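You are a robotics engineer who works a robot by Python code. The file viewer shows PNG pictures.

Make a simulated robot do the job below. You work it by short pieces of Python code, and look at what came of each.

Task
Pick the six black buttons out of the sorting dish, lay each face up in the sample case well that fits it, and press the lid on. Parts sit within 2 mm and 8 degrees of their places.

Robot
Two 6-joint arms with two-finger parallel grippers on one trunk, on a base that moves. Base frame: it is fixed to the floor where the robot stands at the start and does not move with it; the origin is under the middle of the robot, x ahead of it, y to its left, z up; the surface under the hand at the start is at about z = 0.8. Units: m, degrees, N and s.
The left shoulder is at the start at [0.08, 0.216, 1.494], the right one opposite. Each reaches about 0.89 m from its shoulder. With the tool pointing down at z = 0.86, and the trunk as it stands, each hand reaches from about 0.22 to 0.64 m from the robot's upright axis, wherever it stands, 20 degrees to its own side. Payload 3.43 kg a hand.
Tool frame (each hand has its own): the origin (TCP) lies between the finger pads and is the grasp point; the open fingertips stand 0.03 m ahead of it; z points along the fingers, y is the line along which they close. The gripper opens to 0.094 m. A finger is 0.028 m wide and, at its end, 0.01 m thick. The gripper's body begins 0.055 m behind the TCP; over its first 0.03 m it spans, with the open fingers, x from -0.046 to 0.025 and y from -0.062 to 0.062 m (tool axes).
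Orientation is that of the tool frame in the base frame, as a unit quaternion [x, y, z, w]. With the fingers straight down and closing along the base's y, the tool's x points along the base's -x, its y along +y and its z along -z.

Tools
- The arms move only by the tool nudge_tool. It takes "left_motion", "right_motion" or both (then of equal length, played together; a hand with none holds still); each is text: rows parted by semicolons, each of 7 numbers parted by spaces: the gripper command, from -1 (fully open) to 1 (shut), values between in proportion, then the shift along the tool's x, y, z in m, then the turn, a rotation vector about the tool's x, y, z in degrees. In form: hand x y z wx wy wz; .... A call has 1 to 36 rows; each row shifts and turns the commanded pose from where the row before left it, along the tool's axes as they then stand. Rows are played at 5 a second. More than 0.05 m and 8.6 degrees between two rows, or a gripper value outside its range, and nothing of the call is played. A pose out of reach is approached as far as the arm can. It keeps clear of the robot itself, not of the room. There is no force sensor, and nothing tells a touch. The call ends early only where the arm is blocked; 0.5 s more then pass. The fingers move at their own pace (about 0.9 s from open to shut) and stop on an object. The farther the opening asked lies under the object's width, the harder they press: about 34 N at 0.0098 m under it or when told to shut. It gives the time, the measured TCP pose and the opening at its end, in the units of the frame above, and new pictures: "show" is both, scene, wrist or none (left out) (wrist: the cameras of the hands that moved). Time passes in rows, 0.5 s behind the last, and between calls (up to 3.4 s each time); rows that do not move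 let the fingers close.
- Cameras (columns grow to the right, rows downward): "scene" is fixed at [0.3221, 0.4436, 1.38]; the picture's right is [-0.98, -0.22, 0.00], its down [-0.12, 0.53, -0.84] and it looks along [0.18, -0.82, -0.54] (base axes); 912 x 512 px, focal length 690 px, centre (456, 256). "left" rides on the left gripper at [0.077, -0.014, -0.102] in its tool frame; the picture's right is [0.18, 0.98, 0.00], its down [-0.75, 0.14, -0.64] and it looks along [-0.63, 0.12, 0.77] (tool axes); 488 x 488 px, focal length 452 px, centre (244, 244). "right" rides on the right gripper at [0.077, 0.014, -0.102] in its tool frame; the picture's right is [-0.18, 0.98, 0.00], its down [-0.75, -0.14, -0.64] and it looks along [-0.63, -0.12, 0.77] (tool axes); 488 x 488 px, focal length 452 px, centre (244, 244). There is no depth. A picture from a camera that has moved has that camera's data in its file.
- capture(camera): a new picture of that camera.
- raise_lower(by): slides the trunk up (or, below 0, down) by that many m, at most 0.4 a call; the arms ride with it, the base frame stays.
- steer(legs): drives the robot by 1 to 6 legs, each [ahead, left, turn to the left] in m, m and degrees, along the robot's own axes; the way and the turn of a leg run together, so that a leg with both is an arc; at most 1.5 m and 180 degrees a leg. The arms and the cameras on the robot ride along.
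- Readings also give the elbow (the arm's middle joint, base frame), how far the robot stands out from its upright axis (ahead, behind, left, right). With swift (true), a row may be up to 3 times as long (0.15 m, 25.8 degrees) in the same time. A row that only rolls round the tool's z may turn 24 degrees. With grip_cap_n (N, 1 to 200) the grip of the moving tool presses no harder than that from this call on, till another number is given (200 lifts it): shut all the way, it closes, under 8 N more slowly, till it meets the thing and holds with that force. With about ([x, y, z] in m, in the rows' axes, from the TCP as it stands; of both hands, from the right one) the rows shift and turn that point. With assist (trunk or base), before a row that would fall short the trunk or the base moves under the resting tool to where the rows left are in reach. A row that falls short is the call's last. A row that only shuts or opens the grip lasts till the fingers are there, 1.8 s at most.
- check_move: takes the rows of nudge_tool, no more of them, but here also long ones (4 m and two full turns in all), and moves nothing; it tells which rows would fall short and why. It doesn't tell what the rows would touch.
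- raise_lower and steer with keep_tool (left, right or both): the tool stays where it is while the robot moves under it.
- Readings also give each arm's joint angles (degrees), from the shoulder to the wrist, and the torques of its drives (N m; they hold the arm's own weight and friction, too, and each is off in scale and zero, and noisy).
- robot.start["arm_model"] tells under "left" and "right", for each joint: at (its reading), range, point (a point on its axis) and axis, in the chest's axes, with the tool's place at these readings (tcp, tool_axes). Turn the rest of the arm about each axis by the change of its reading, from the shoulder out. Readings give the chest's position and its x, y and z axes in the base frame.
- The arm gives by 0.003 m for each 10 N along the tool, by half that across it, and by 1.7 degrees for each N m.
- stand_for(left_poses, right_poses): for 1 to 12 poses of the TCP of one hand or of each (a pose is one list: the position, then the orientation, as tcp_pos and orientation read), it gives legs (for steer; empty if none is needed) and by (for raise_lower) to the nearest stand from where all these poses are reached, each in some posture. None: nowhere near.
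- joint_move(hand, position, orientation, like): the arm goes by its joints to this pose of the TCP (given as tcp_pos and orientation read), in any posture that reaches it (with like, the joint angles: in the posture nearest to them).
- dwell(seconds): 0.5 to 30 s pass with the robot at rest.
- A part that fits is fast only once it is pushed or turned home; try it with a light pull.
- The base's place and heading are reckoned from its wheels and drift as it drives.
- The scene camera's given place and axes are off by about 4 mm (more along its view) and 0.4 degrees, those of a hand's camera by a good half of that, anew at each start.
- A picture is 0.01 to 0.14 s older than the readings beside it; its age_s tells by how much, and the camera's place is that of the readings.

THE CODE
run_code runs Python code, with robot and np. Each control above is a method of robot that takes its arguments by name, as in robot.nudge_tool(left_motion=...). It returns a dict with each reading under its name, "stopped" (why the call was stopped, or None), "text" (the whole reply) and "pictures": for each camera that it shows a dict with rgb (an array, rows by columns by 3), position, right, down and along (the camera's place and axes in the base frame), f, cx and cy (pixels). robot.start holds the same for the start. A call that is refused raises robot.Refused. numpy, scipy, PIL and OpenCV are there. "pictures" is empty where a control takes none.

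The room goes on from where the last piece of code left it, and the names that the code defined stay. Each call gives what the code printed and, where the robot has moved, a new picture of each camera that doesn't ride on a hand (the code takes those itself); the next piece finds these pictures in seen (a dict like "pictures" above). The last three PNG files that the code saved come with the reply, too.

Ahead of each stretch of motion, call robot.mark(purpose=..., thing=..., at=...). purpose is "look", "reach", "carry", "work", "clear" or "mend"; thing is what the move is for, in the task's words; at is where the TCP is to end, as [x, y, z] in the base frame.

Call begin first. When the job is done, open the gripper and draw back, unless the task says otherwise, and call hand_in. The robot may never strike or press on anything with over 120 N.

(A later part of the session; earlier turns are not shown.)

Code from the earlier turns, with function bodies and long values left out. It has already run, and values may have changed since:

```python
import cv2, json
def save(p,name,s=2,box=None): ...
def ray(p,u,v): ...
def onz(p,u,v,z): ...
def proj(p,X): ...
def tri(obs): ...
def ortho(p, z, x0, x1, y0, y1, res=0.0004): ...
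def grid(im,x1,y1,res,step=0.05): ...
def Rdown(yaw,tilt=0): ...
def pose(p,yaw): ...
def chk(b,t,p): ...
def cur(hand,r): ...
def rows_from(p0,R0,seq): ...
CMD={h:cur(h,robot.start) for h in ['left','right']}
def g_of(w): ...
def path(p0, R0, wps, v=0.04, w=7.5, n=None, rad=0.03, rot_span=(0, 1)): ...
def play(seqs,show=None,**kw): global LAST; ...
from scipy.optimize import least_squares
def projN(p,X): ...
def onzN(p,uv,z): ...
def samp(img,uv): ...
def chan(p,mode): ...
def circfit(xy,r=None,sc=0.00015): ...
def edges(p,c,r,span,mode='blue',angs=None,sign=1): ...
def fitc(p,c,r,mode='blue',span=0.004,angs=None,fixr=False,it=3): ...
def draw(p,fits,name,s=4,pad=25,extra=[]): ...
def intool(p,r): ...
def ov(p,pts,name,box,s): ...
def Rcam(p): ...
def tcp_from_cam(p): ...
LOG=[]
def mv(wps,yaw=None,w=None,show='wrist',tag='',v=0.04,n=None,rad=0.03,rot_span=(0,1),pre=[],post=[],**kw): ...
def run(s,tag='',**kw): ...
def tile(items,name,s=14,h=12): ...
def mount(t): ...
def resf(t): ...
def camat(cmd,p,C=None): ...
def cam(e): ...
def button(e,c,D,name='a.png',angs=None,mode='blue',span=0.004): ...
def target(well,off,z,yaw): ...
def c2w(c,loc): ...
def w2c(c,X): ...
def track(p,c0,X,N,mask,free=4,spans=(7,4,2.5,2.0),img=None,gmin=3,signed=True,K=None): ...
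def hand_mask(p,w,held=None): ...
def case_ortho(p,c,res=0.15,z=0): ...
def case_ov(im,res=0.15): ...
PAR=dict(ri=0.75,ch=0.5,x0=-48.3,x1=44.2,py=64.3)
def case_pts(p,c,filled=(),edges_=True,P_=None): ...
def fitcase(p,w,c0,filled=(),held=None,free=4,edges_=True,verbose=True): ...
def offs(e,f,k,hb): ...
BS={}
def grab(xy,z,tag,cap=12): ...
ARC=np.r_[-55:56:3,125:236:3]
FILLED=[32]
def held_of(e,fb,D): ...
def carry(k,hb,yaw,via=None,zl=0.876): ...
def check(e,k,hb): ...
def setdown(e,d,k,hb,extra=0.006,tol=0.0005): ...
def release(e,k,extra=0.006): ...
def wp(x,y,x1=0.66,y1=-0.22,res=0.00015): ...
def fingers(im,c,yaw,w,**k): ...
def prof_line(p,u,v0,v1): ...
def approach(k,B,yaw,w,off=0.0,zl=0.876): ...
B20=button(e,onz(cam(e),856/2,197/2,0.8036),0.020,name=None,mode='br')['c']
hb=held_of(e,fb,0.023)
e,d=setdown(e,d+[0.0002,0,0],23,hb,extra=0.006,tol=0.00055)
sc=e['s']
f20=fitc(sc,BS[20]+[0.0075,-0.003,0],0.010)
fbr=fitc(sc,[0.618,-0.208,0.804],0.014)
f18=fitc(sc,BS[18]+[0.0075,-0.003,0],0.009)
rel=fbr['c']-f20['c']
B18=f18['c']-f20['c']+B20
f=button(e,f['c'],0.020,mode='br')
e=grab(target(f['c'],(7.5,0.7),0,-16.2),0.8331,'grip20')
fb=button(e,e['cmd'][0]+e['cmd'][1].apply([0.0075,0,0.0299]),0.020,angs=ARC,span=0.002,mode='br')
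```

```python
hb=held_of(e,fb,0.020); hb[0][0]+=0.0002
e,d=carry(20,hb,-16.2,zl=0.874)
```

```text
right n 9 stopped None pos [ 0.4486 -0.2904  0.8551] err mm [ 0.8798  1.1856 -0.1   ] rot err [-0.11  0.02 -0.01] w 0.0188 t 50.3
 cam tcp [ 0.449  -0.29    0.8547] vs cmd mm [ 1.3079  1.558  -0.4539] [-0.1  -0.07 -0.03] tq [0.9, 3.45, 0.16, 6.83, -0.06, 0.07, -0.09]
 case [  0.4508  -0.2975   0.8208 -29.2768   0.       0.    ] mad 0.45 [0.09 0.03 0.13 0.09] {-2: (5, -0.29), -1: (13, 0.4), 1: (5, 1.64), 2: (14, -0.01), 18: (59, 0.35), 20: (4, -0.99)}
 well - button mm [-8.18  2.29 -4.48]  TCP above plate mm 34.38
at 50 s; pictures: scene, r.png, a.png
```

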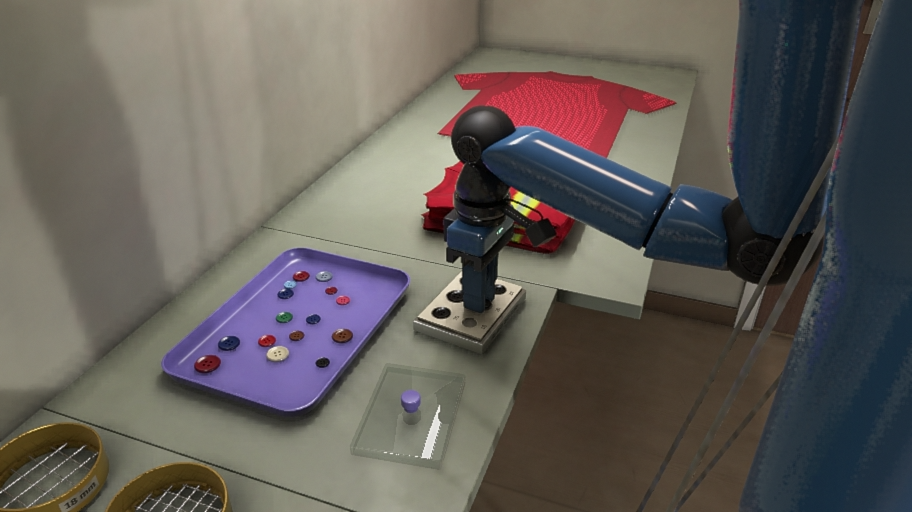

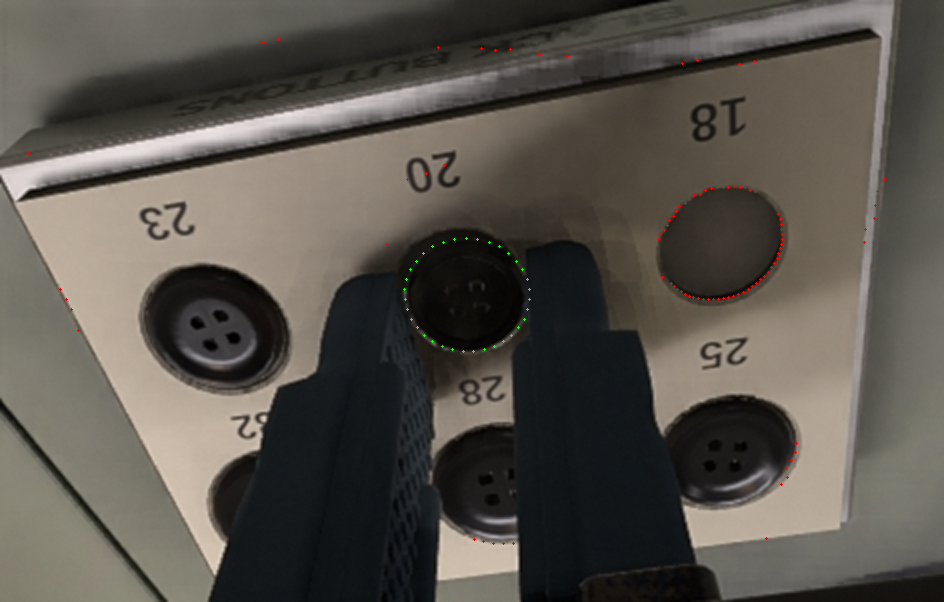

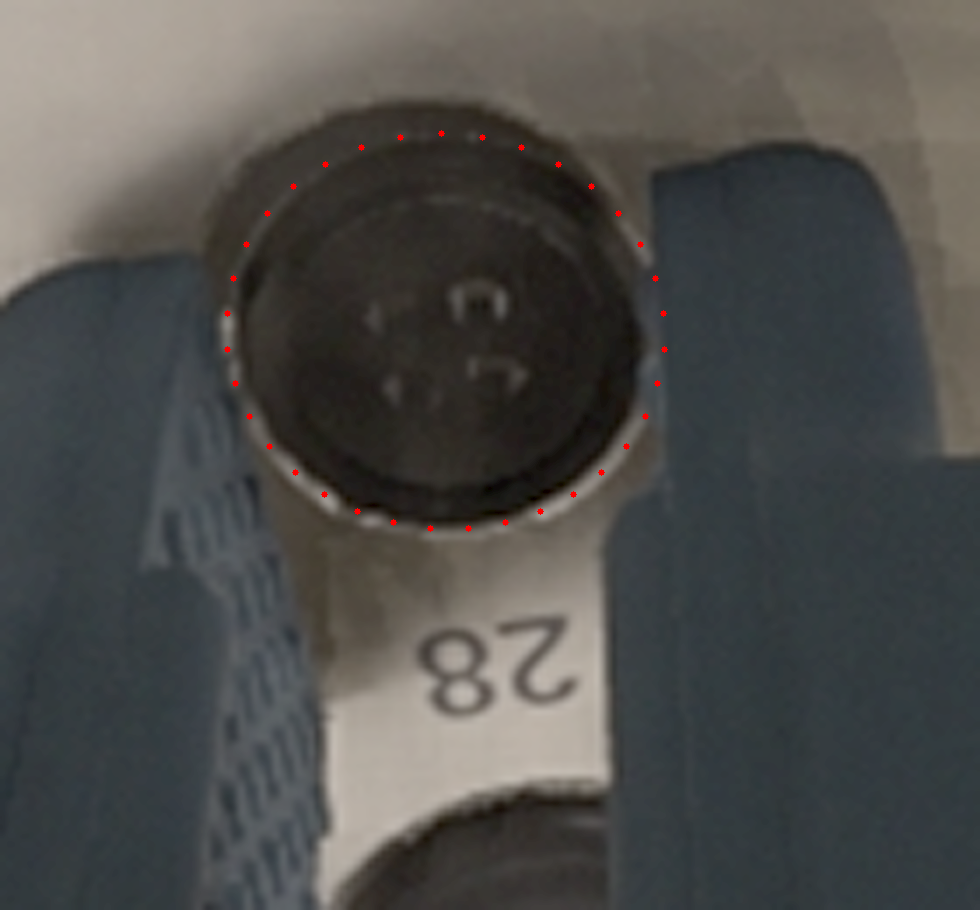

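```python
def fitcase(p,w,c0,filled=(),held=None,free=4,edges_=True,verbose=True):
    mk=hand_mask(p,w,held); X,N,K=case_pts(p,c0,filled,True); m=abs(K)!=2
    f=track(p,c0,X[m],N[m],mk,free=3,spans=(5,3)); c=f['c']
    f=track(p,c,X,N,mk,free=free,spans=(2.5,2.0,1.8),K=K); f['K']=K[f['ok']]
    if verbose: print(' case',f['c'],'mad %.2f'%f['mad'],f['sd'].round(2),{int(k):(int((f['K']==k).sum()),round(float(np.median(f['res'][f['K']==k])),2)) for k in np.unique(f['K'])})
    return f
d=check(e,20,hb)
```

```text
case [  0.4612  -0.297    0.8216 -16.1539   0.       0.    ] mad 0.11 [0.02 0.02 0.03 0.02] {-2: (37, 0.1), -1: (62, 0.0), 1: (18, -0.1), 2: (42, 0.01), 18: (60, 0.6), 20: (13, 0.4)}
 well - button mm [ 0.41 -1.64 -3.7 ]  TCP above plate mm 33.60
at 50 s; pictures: r.png, a.png
```

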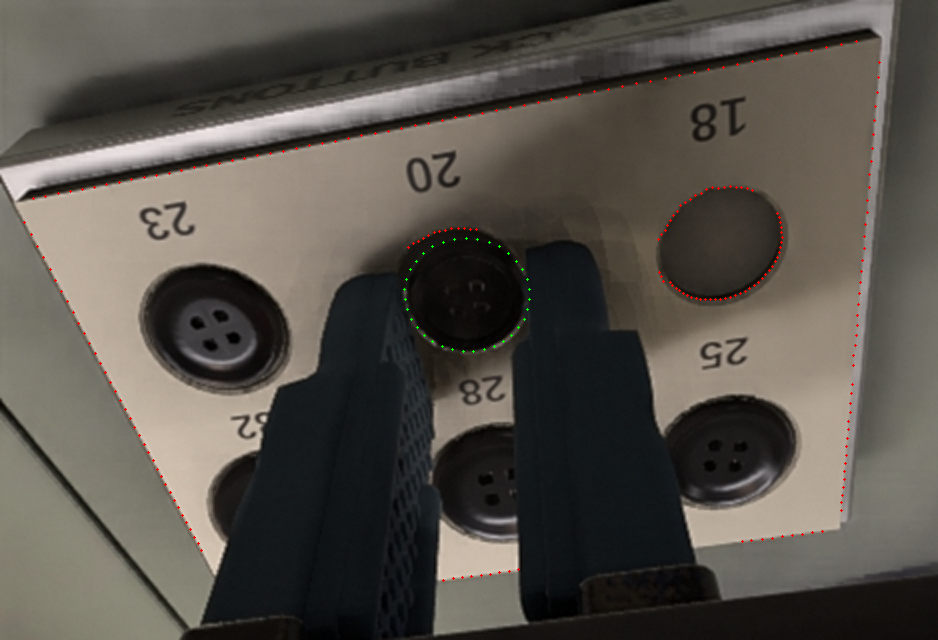

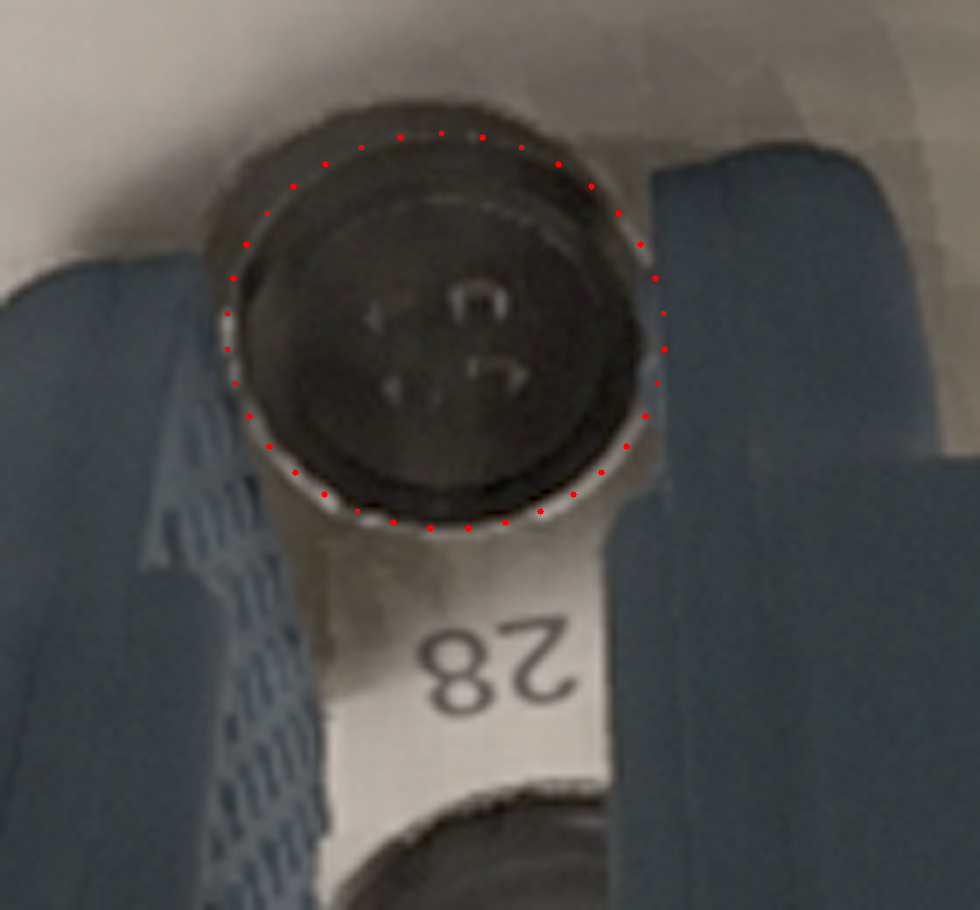

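```python
e['case'][2]-=0.0002
e,d=setdown(e,d+[0.0002,0,0],20,hb,extra=0.006,tol=0.00055); ov(e['p'],[],'a.png',(170,80,310,210),7)
```

```text
right n 2 stopped None pos [ 0.4482 -0.292   0.8527] err mm [-0.13    1.2288 -0.4963] rot err [-0.13 -0.1  -0.01] w 0.0188 t 51.2
 cam tcp [ 0.449  -0.2911  0.8543] vs cmd mm [0.6232 2.1741 1.1079] [-0.1  -0.03 -0.05] tq [0.04, 3.6, -0.11, 6.83, -0.01, 0.1, -0.04]
 case [  0.4611  -0.2971   0.8212 -16.1451   0.       0.    ] mad 0.11 [0.02 0.02 0.03 0.02] {-2: (37, 0.1), -1: (62, -0.09), 1: (19, -0.2), 2: (38, 0.0), 18: (57, 0.3), 20: (20, -0.05)}
 well - button mm [-0.3  -0.03 -2.13]  TCP above plate mm 32.03
right n 2 stopped None pos [ 0.45   -0.2934  0.8535] err mm [ 1.67   -0.1712  0.3037] rot err [-0.13 -0.1  -0.01] w 0.0258 t 51.9
 cam tcp [ 0.4498 -0.293   0.8546] vs cmd mm [1.4817 0.1948 1.4373] [-0.08  0.01  0.01] tq [0.24, 3.23, 0.26, 7.18, 0.02, 0.01, -0.03]
at 52 s; pictures: scene, r.png, s.png, a.png
```

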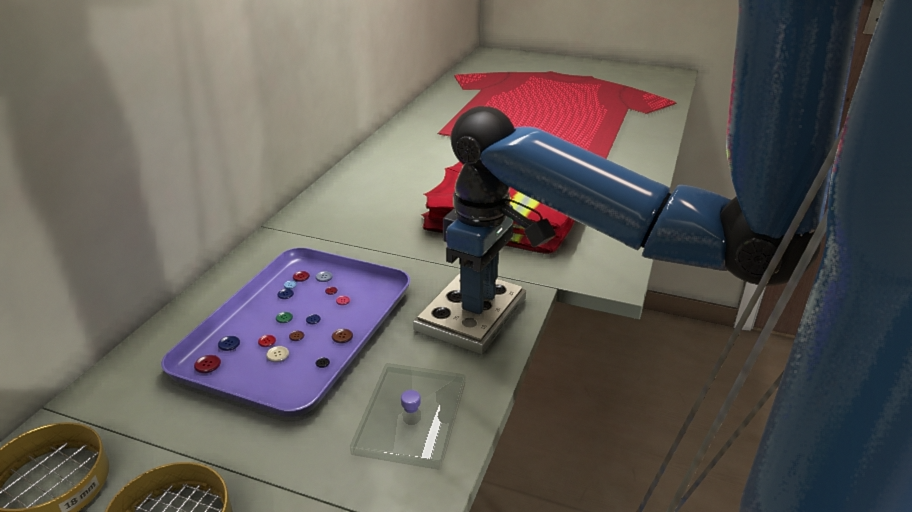

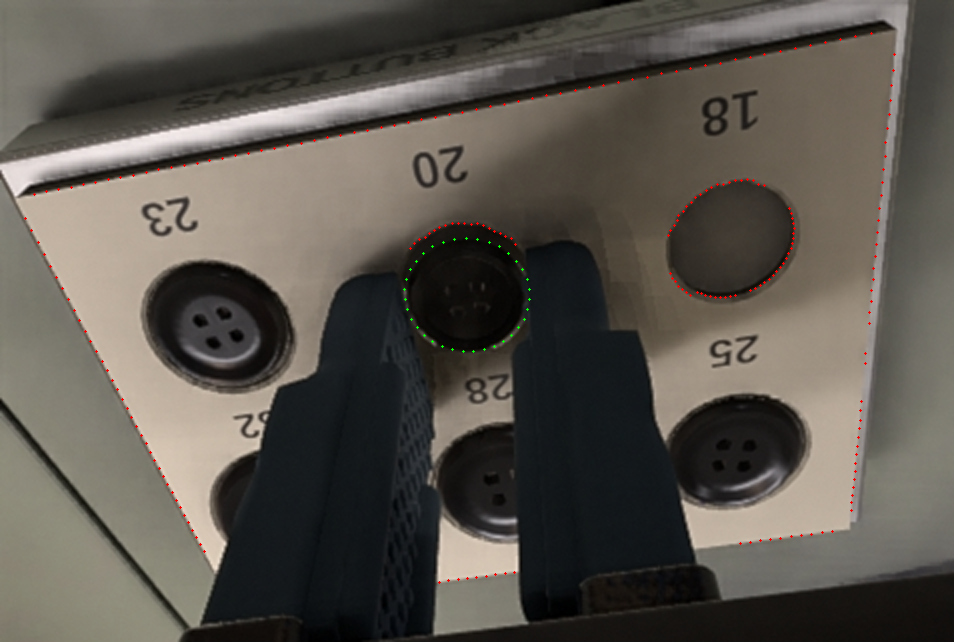

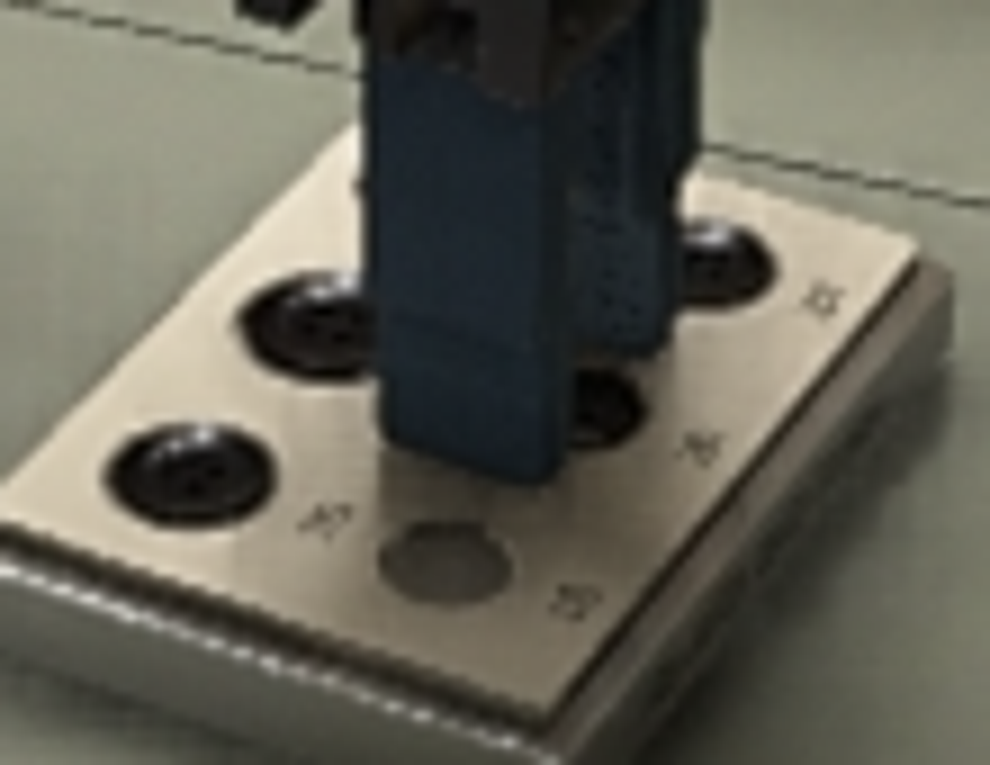

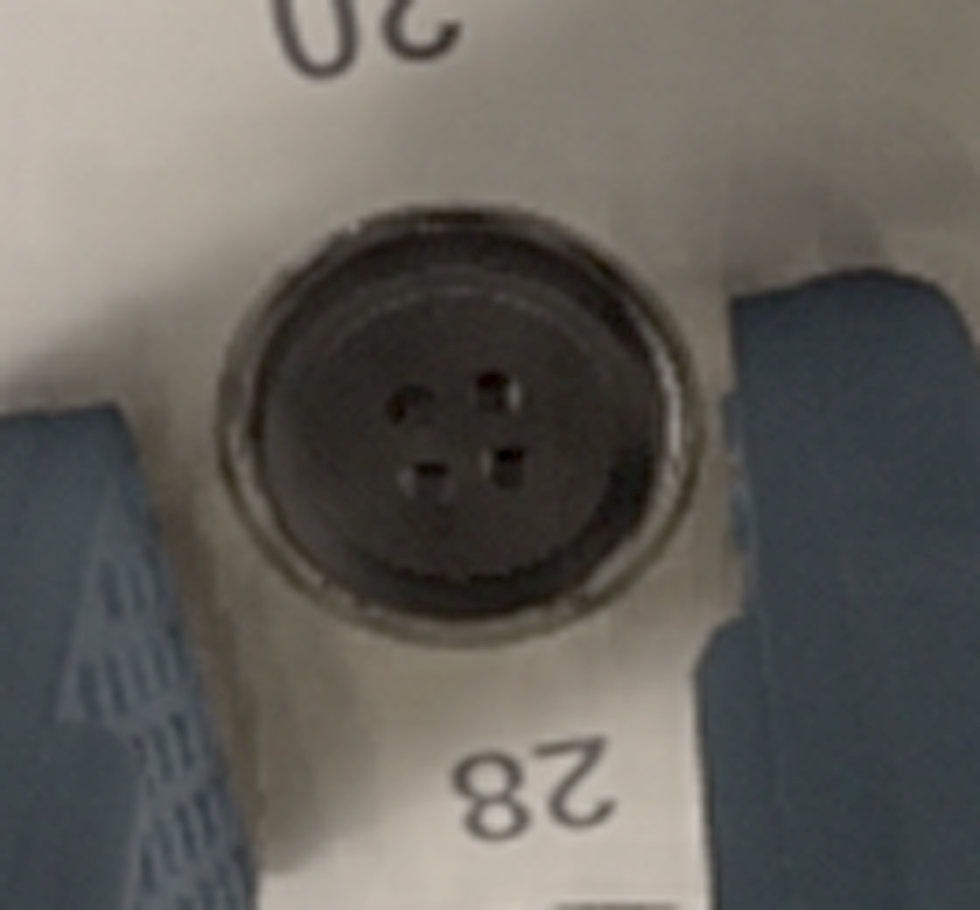

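```python
e,f=approach(18,B18+[0,-0.001,0],-16.2,0.026,off=0,zl=0.873)
f=button(e,f['c'],0.018,mode='br',name=None); ov(e['p'],[],'a.png',(190,100,290,190),9)
```

```text
right n 10 stopped None pos [ 0.6184 -0.1514  0.8485] err mm [ 0.3822 -0.0282 -0.5   ] rot err [-0.1   0.13 -0.13] w 0.0258 t 54.4
 cam tcp [ 0.6192 -0.1491  0.8482] vs cmd mm [ 1.1424  2.2318 -0.7963] [-0.05 -0.06 -0.11] tq [0.59, 10.26, 0.34, 7.36, 0.09, 0.13, -0.12]
 button at [ 0.6173 -0.1543  0.8036] D 17.54 mad 0.11 in tool mm [-0.0755 -3.002  45.4   ]
 button at [ 0.6175 -0.1544  0.8036] D 17.87 mad 0.21 in tool mm [-0.3616 -3.0286 45.4   ]
at 54 s; pictures: scene, r.png, a.png
```

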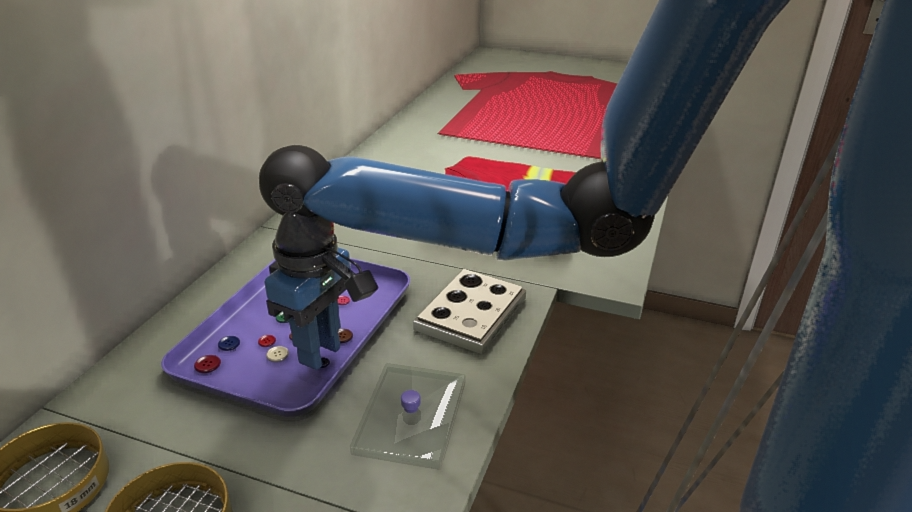

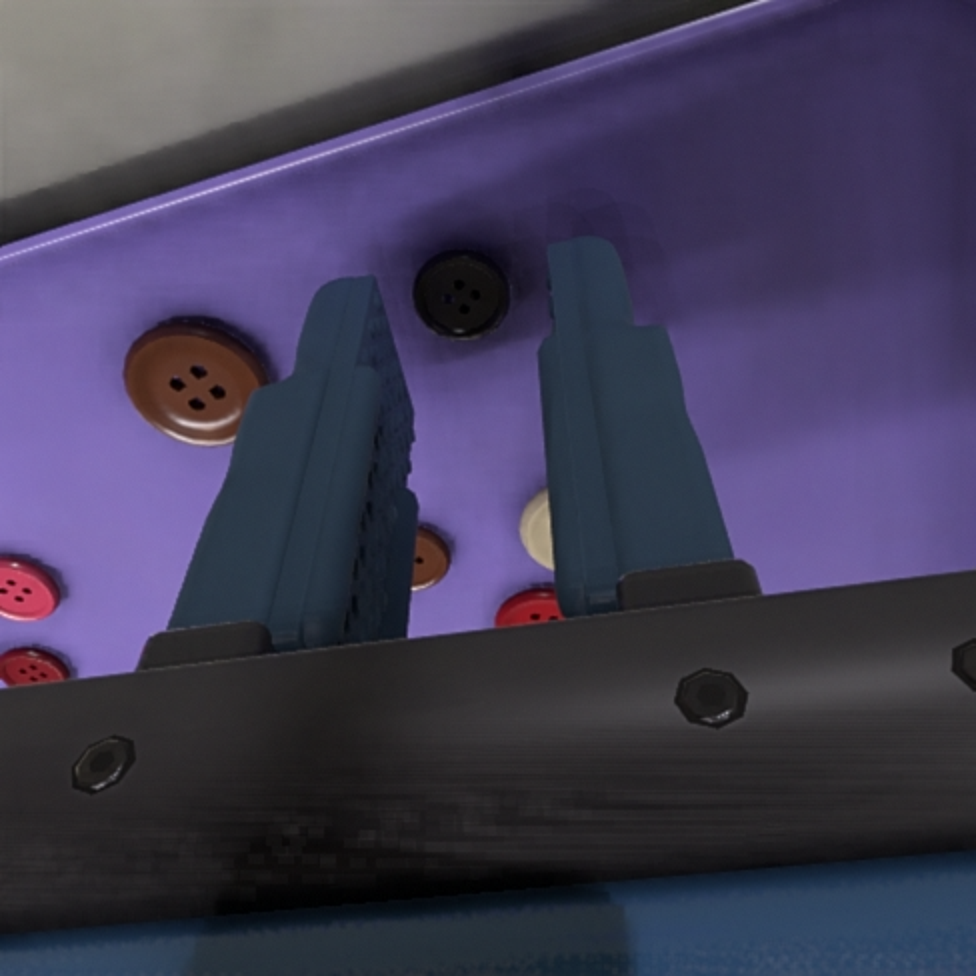

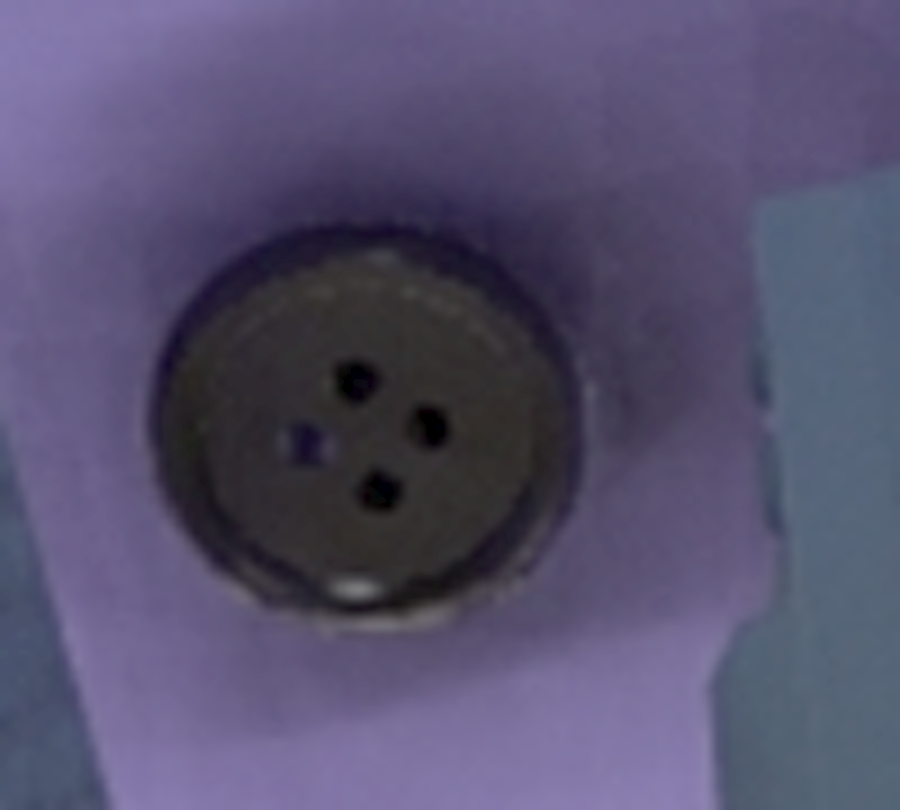

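```python
e=grab(target(f['c'],(0,0),0,-16.2),0.8329,'grip18')
fb=button(e,e['cmd'][0]+e['cmd'][1].apply([0,0,0.030]),0.018,angs=np.r_[-55:56:3,130:231:3],span=0.002,mode='br')
ov(e['p'],[],'r.png',(170,100,310,230),7)
```

```text
right n 7 stopped None pos [ 0.6181 -0.1539  0.8343] err mm [0.5799 0.4811 1.4   ] rot err [ 0.1  -0.13 -0.01] w 0.0168 t 56.8
 cam tcp [ 0.6185 -0.1545  0.834 ] vs cmd mm [ 0.9658 -0.0703  1.0603] [-0.14 -0.06 -0.07] tq [0.52, 9.5, 0.15, 5.94, 0.05, -0.11, -0.07]
 button at [ 0.6171 -0.1539  0.8029] D 18.24 mad 0.20 in tool mm [ 0.5098  0.3956 30.    ]
at 57 s; pictures: scene, a.png, r.png
```

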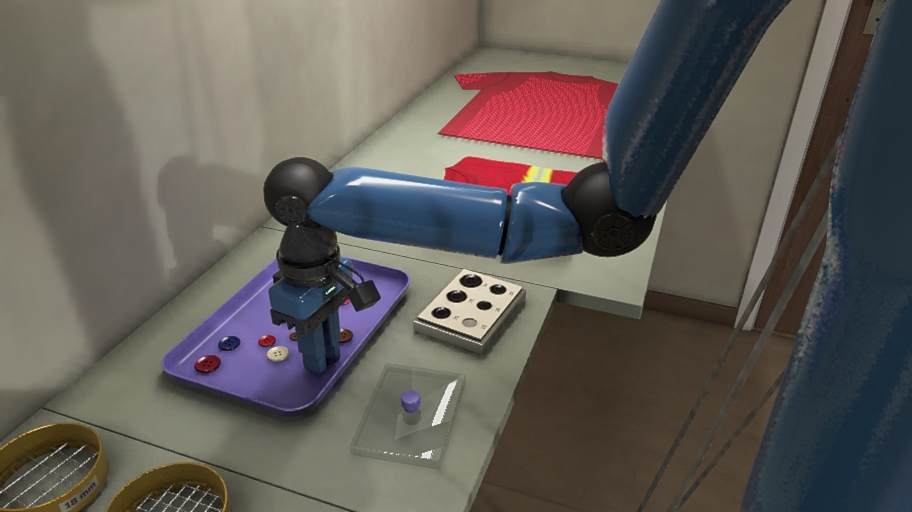

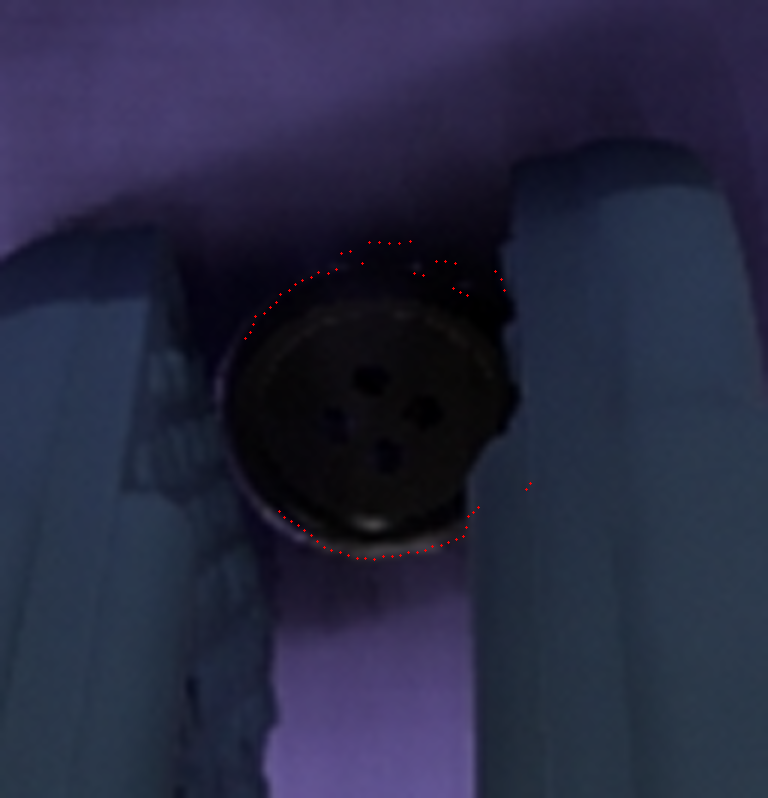

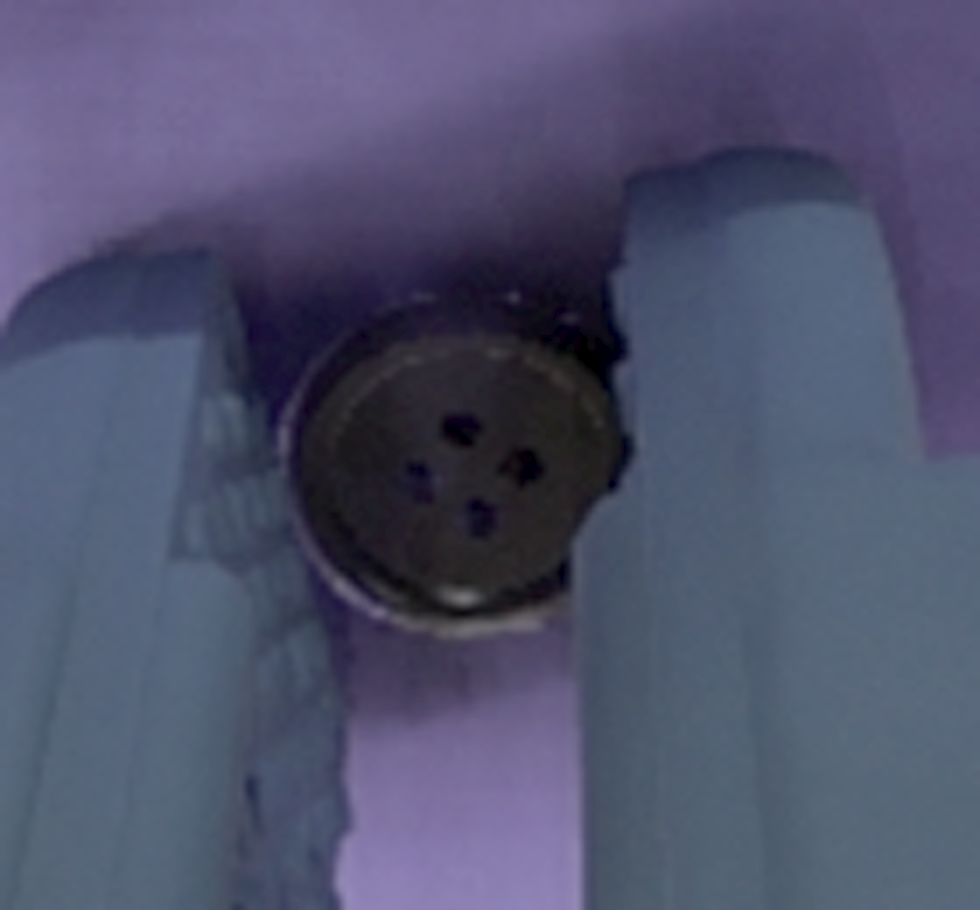

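```python
hb=(np.array([0.0003,-0.00005,0.030]),0.0093)
CASE=np.array([0.4610,-0.2962,0.8215,-16.15,0,0])
e,d=carry(18,hb,-16.2,zl=0.874)
```

```text
right n 10 stopped None pos [ 0.4521 -0.2492  0.8555] err mm [-0.7132  0.8519  0.3   ] rot err [ 0.11 -0.02 -0.01] w 0.0172 t 59.0
 cam tcp [ 0.4534 -0.2485  0.8557] vs cmd mm [0.6086 1.5353 0.5285] [ 0.07  0.11 -0.02] tq [-0.07, 2.8, 0.09, 7.38, -0.07, -0.02, -0.03]
 case [  0.461   -0.2955   0.8229 -16.2865   0.       0.    ] mad 0.20 [0.03 0.05 0.08 0.04] {-2: (13, 0.2), -1: (46, -0.01), 1: (16, -0.45), 2: (9, 0.29), 18: (17, 0.19)}
 well - button mm [ 0.12  0.75 -2.35]  TCP above plate mm 32.35
at 59 s; pictures: scene, r.png, a.png
```

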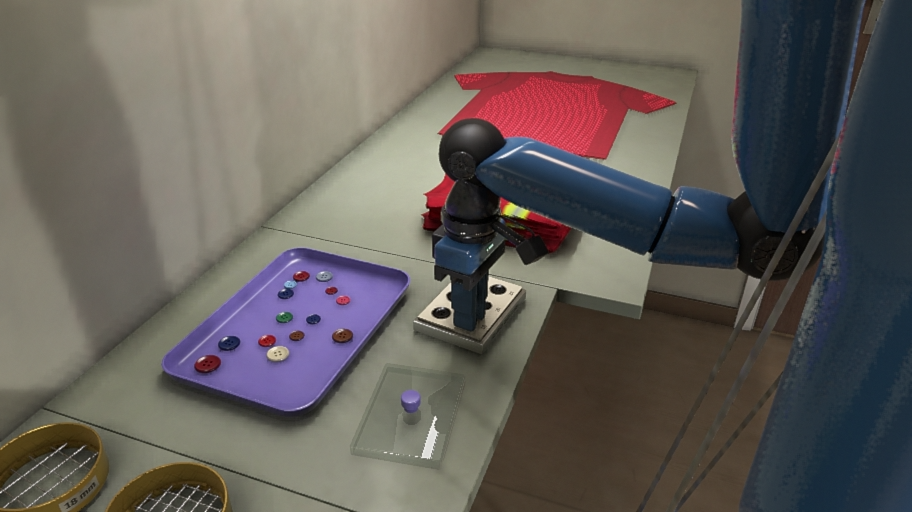

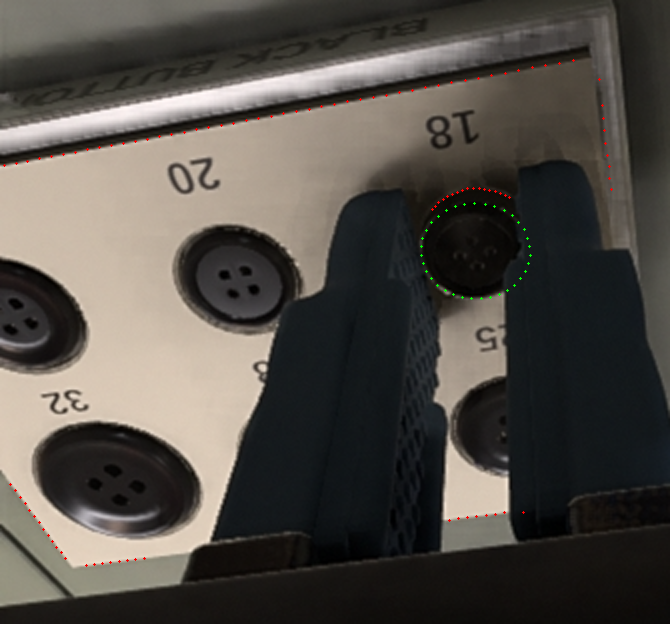

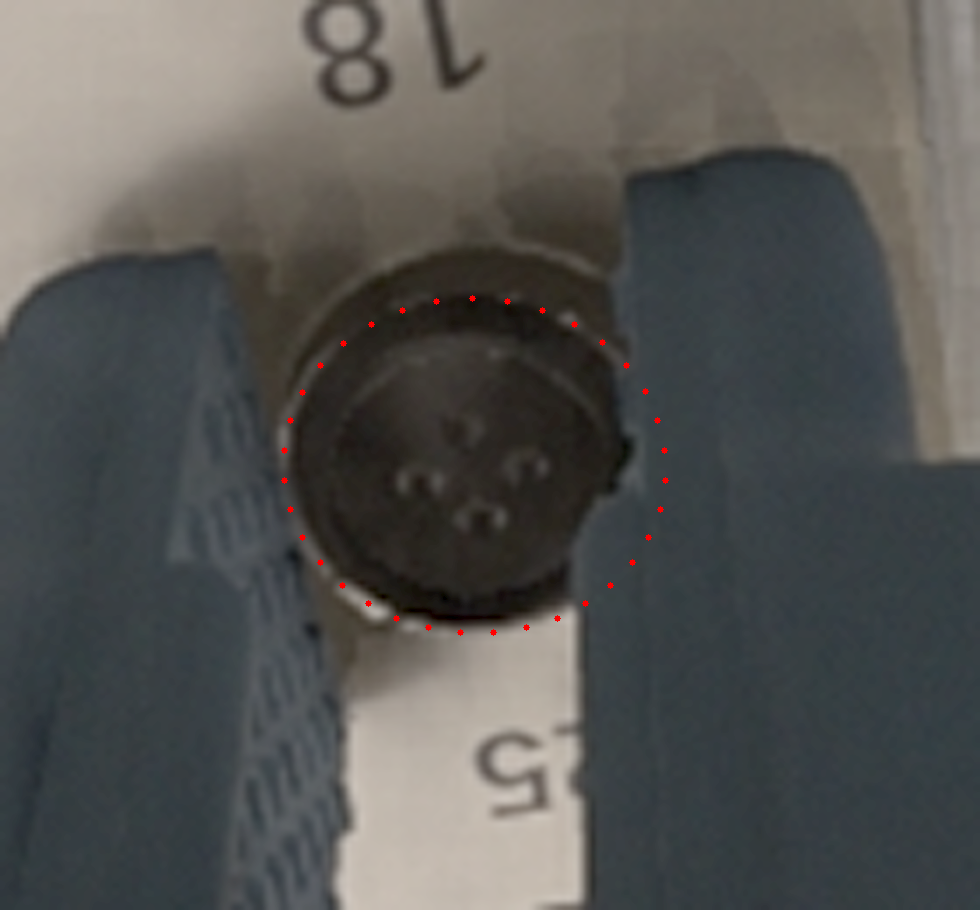

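```python
e['case'][2]-=0.0004
e,d=setdown(e,d+[0.0002,0,0],18,hb,extra=0.006,tol=0.00055); ov(e['p'],[],'a.png',(170,100,310,230),7)
```

```text
right n 2 stopped None pos [ 0.4525 -0.2478  0.8553] err mm [-0.6335  1.5002  1.048 ] rot err [ 0.1  -0.13 -0.01] w 0.0172 t 59.9
 cam tcp [ 0.454  -0.2489  0.8545] vs cmd mm [0.8503 0.3548 0.2318] [-0.03  0.03  0.02] tq [0.86, 3.33, 0.24, 7.02, 0.07, 0.05, -0.1]
 case [  0.4616  -0.2961   0.8219 -16.2269   0.       0.    ] mad 0.09 [0.03 0.06 0.07 0.03] {-2: (13, 0.08), -1: (45, 0.07), 1: (16, -0.13), 2: (6, -0.03), 18: (11, 0.43)}
 well - button mm [ 0.36 -0.65 -2.36]  TCP above plate mm 32.36
NOT centred
at 60 s; pictures: scene, r.png, a.png
```

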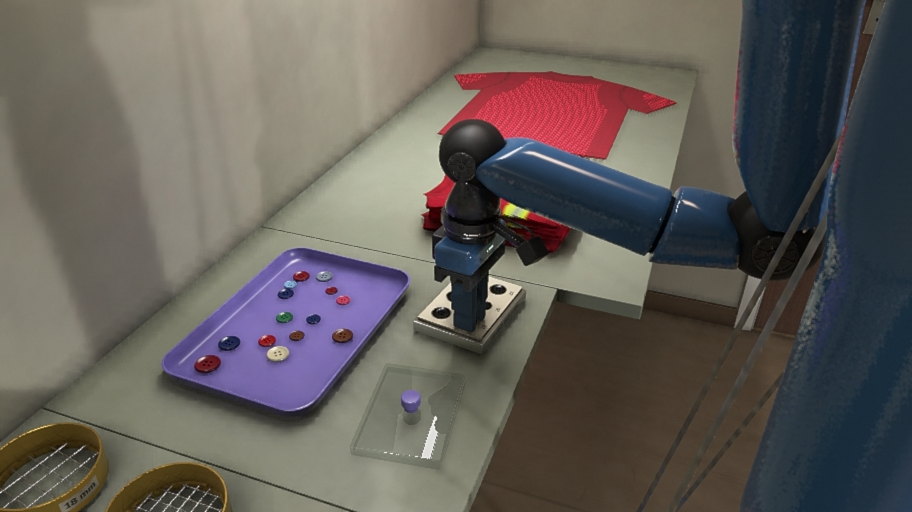

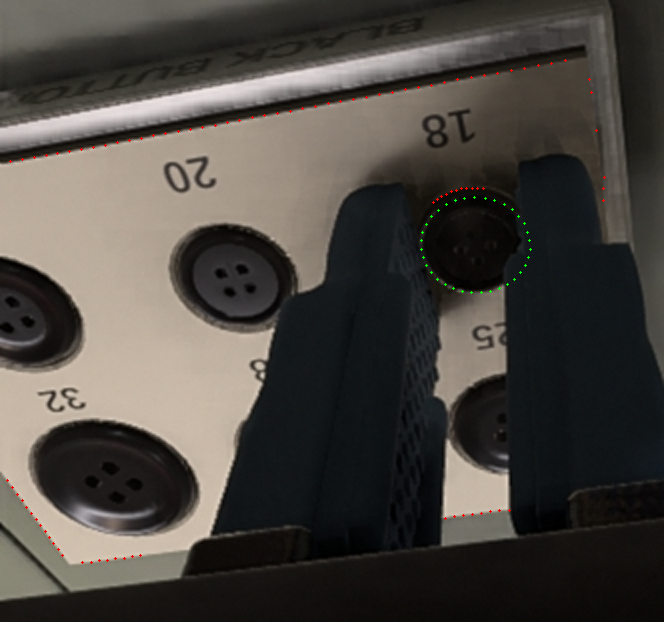

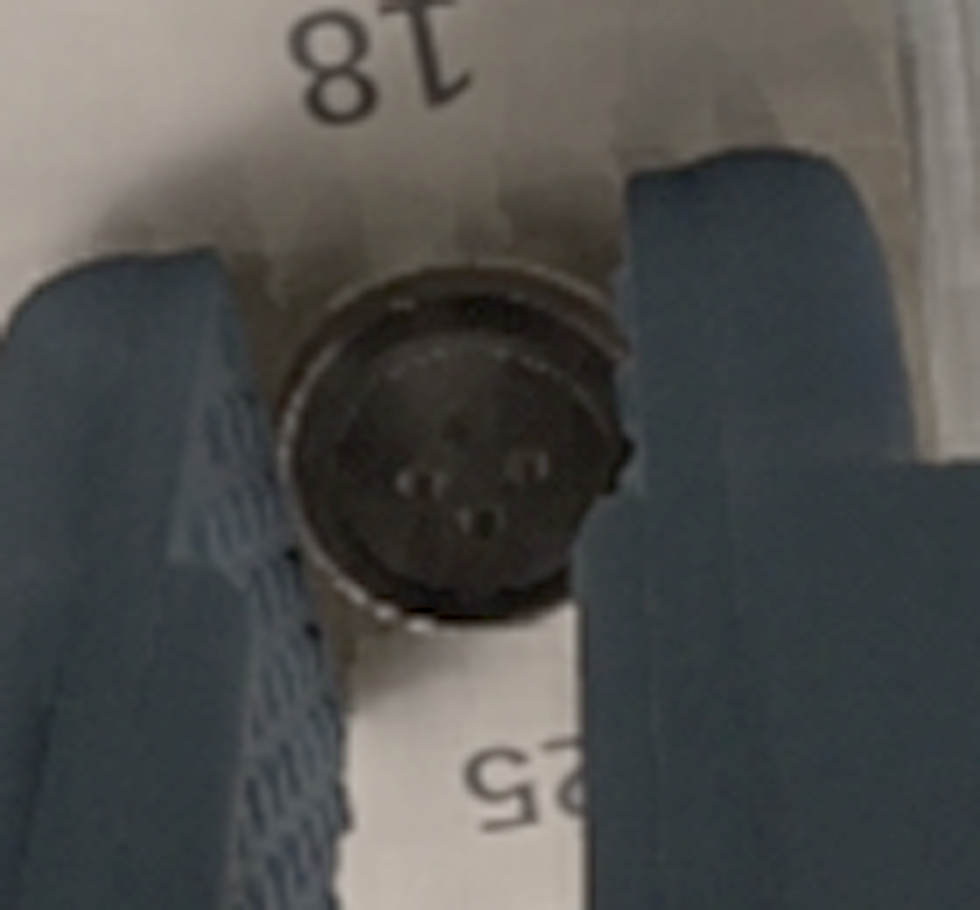

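```python
e=mv([CMD['right'][0]+[0.0004,-0.00045,-0.0004]],tag='set18b',n=1); d=check(e,18,hb)
if np.hypot(*d[:2])<0.00055:
    e=release(e,18,0.006); ov(e['p'],[],'a.png',(170,100,310,230),7); save(e['p'],'r.png',2)
```

```text
right n 1 stopped None pos [ 0.4548 -0.2485  0.8543] err mm [1.2665 1.2502 0.448 ] rot err [ 0.1  -0.13 -0.01] w 0.0172 t 60.5
 cam tcp [ 0.4548 -0.2474  0.854 ] vs cmd mm [1.2718 2.3688 0.1589] [-0.03  0.01 -0.02] tq [0.6, 2.46, 0.2, 7.3, 0.01, 0.09, -0.11]
 case [  0.4607  -0.296    0.8223 -16.2923   0.       0.    ] mad 0.21 [0.03 0.06 0.09 0.04] {-2: (12, 0.29), -1: (45, 0.0), 1: (17, -0.38), 2: (10, 0.5), 18: (17, 0.1)}
 well - button mm [-0.88 -0.08 -1.56]  TCP above plate mm 31.56
at 60 s; pictures: scene, r.png, a.png
```

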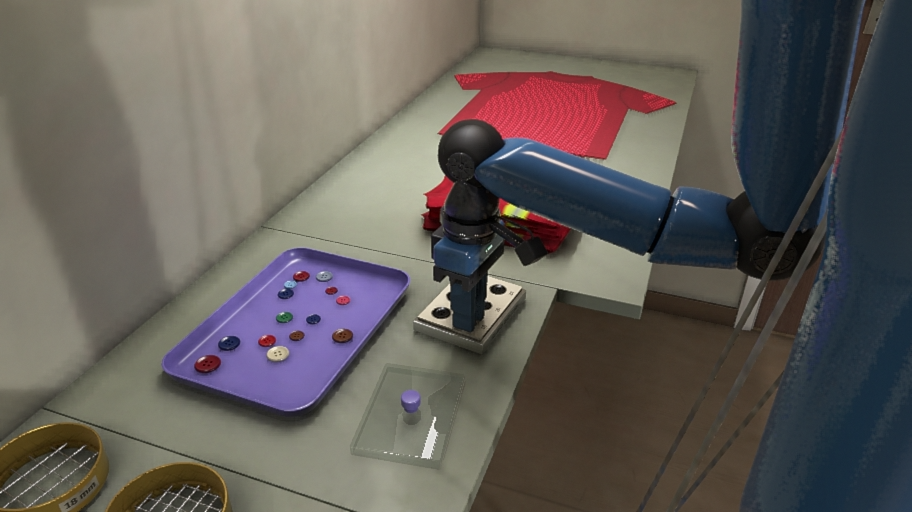

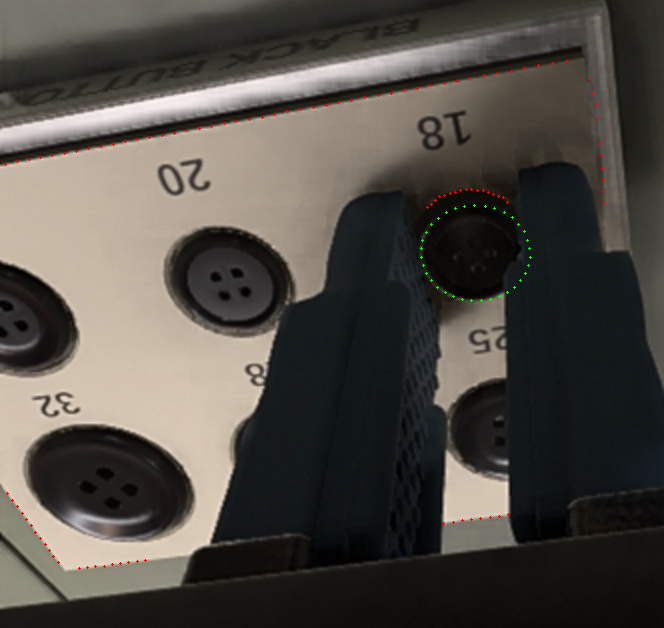

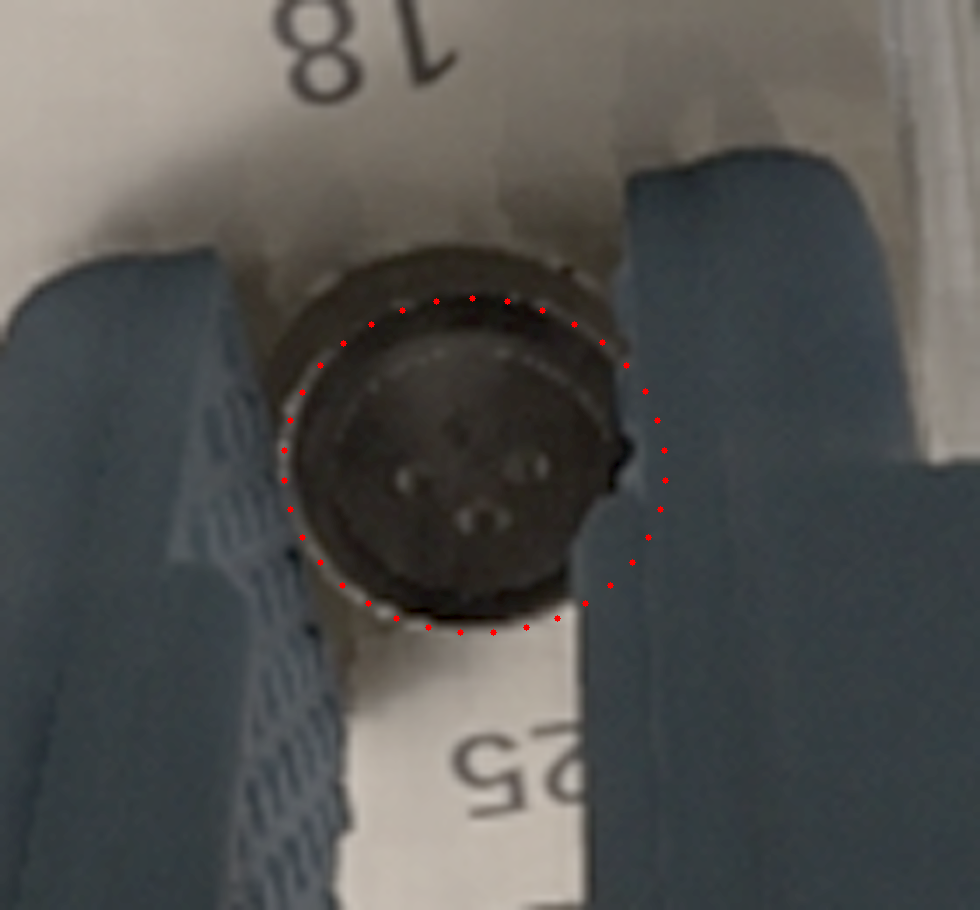

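```python
E={x['tag']:x for x in LOG}
LAB={18:(-41.3,42.2),20:(-41.3,0.2),23:(-41.3,-41.8),25:(-1.7,42.2),28:(-1.7,0.2),32:(-1.7,-41.8)}
def patch(p,c,xy,hx,hy,res=0.1):
    X,Y=np.meshgrid(np.arange(-hx,hx+1e-6,res),np.arange(-hy,hy+1e-6,res),indexing='ij')
    uv=projN(p,c2w(c,np.c_[X.ravel()+xy[0],Y.ravel()+xy[1]])).reshape(*X.shape,2)
    I=np.log(samp(chan(p,'gray'),uv)+8).astype(np.float32); return I-cv2.GaussianBlur(I,(0,0),15)
ref=E['set20']
def labfit(e,c,labs,ref=ref):
    p=cam(e); o=[]
    for k,(dy,hy) in labs.items():
        xy=(LAB[k][0],LAB[k][1]+dy)
        T=patch(cam(ref),ref['case'],xy,3.8,hy); I=patch(p,c,xy,5.8,hy+2)
        m=cv2.matchTemplate(I,T,cv2.TM_CCOEFF_NORMED); i,j=np.unravel_index(m.argmax(),m.shape)
        sh=np.array([i-20,j-20])*0.1; o.append((xy,projN(p,c2w(c,np.array(xy)+sh))[0])); print('  label',k,sh,round(float(m.max()),2))
    return o
for tag in ['over18','set18','set18b']:
    ee=E[tag]; p=cam(ee); o=labfit(ee,ee['case'],{18:(0,4.8),20:(0,4.8),32:(-2.2,2.2),25:(-2.2,2.2)})
    f=fitcase(p,ee['w'],ee['case'],filled=FILLED,held=hb,verbose=False)
    X,N,K=case_pts(p,f['c'],FILLED); m=(f['K']==-1)|(f['K']==1)|(f['K']==-2); uv=f['uv'][m]; KK=f['K'][m]
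    def rs(t):
        c=f['c']+np.r_[t[:3]*1e-3,t[3],0,0]; q=np.array([w2c(c,x) for x in onzN(p,uv,c[2])])
        r1=np.where(KK==-1,q[:,0]-PAR['x0'],np.where(KK==1,q[:,0]-PAR['x1'],q[:,1]+PAR['py']))*2
        return np.r_[r1*0.4,np.concatenate([projN(p,c2w(c,xy))[0]-u for xy,u in o])]
    s=least_squares(rs,np.zeros(4)); c=f['c']+np.r_[s.x[:3]*1e-3,s.x[3],0,0]; print(tag,c,s.fun[-8:].round(2)); d=offs(ee,{'c':c},18,hb)
```

```text
label 18 [ 0.1 -0.7] 0.98
  label 20 [ 0.2 -0.7] 0.98
  label 32 [ 0.2 -0.5] 0.7
  label 25 [ 0.  -0.7] 0.94
over18 [  0.4611  -0.2962   0.8222 -16.1591   0.       0.    ] [-0.18 -0.03  0.   -0.08 -0.06  0.04  0.12  0.04]
 well - button mm [ 0.07  0.   -2.95]  TCP above plate mm 32.95
  label 18 [ 0.  -0.1] 0.98
  label 20 [ 0.  -0.1] 0.99
  label 32 [0. 0.] 0.69
  label 25 [-0.1 -0.1] 0.98
numpy/_core/fromnumeric.py:3860: RuntimeWarning: Mean of empty slice.
  return _methods._mean(a, axis=axis, dtype=dtype,
numpy/_core/_methods.py:144: RuntimeWarning: invalid value encountered in scalar divide
  ret = ret.dtype.type(ret / rcount)
Traceback (most recent call last):
  File "code50", line 19, in <module>
    f=fitcase(p,ee['w'],ee['case'],filled=FILLED,held=hb,verbose=False)
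  File "code43", line 4, in fitcase
    f=track(p,c0,X[m],N[m],mk,free=3,spans=(5,3)); c=f['c']
  File "code19", line 56, in track
    return dict(c=c,uv=m,res=s.fun,ok=ok,mad=np.median(abs(s.fun)),sd=np.sqrt(np.diag(np.linalg.inv(s.jac.T@s.jac)))*0.4)
                                                                                      ~~~~~~~~~~~~~^^^^^^^^^^^^^^^
numpy.linalg.LinAlgError: Singular matrix
at 60 s; pictures: none, as the robot has not moved
```

```python
def labcase(ee):
    p=cam(ee); o=labfit(ee,ee['case'],{18:(0,4.8),20:(0,4.8),32:(-2.2,2.2),25:(-2.2,2.2)})
    X,N,K=case_pts(p,ee['case'],FILLED); m=(abs(K)==1)|(K==-2)
    f=track(p,ee['case'],X[m],N[m],hand_mask(p,ee['w'],hb),free=3,spans=(2.5,),K=K[m]); uv=f['uv']; KK=K[m][f['ok']]
    def rs(t):
        c=ee['case']+np.r_[t[:3]*1e-3,t[3],0,0]; q=np.array([w2c(c,x) for x in onzN(p,uv,c[2])])
        r1=np.where(KK==-1,q[:,0]-PAR['x0'],np.where(KK==1,q[:,0]-PAR['x1'],q[:,1]+PAR['py']))*2
        return np.r_[r1*0.4,np.concatenate([projN(p,c2w(c,xy))[0]-u for xy,u in o])]
    s=least_squares(rs,np.zeros(4)); c=ee['case']+np.r_[s.x[:3]*1e-3,s.x[3],0,0]; print(ee['tag'],c,s.fun[-8:].round(2)); return offs(ee,{'c':c},18,hb)
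for tag in ['set18','set18b']: d=labcase(E[tag])
```

```text
label 18 [ 0.  -0.1] 0.98
  label 20 [ 0.  -0.1] 0.99
  label 32 [0. 0.] 0.69
  label 25 [-0.1 -0.1] 0.98
set18 [  0.4616  -0.2962   0.8218 -16.1802   0.       0.    ] [-0.14 -0.1   0.01 -0.01 -0.06 -0.    0.01  0.06]
 well - button mm [ 0.34 -0.78 -2.48]  TCP above plate mm 32.48
  label 18 [-0.1 -0.7] 0.98
  label 20 [ 0.  -0.5] 0.98
  label 32 [ 0.  -0.3] 0.69
  label 25 [-0.3 -0.6] 0.97
set18b [  0.4608  -0.2967   0.8217 -16.1437   0.       0.    ] [-0.07  0.02 -0.11  0.05  0.06 -0.11 -0.01  0.09]
 well - button mm [-0.96 -0.83 -2.13]  TCP above plate mm 32.13
at 60 s; pictures: none, as the robot has not moved
```

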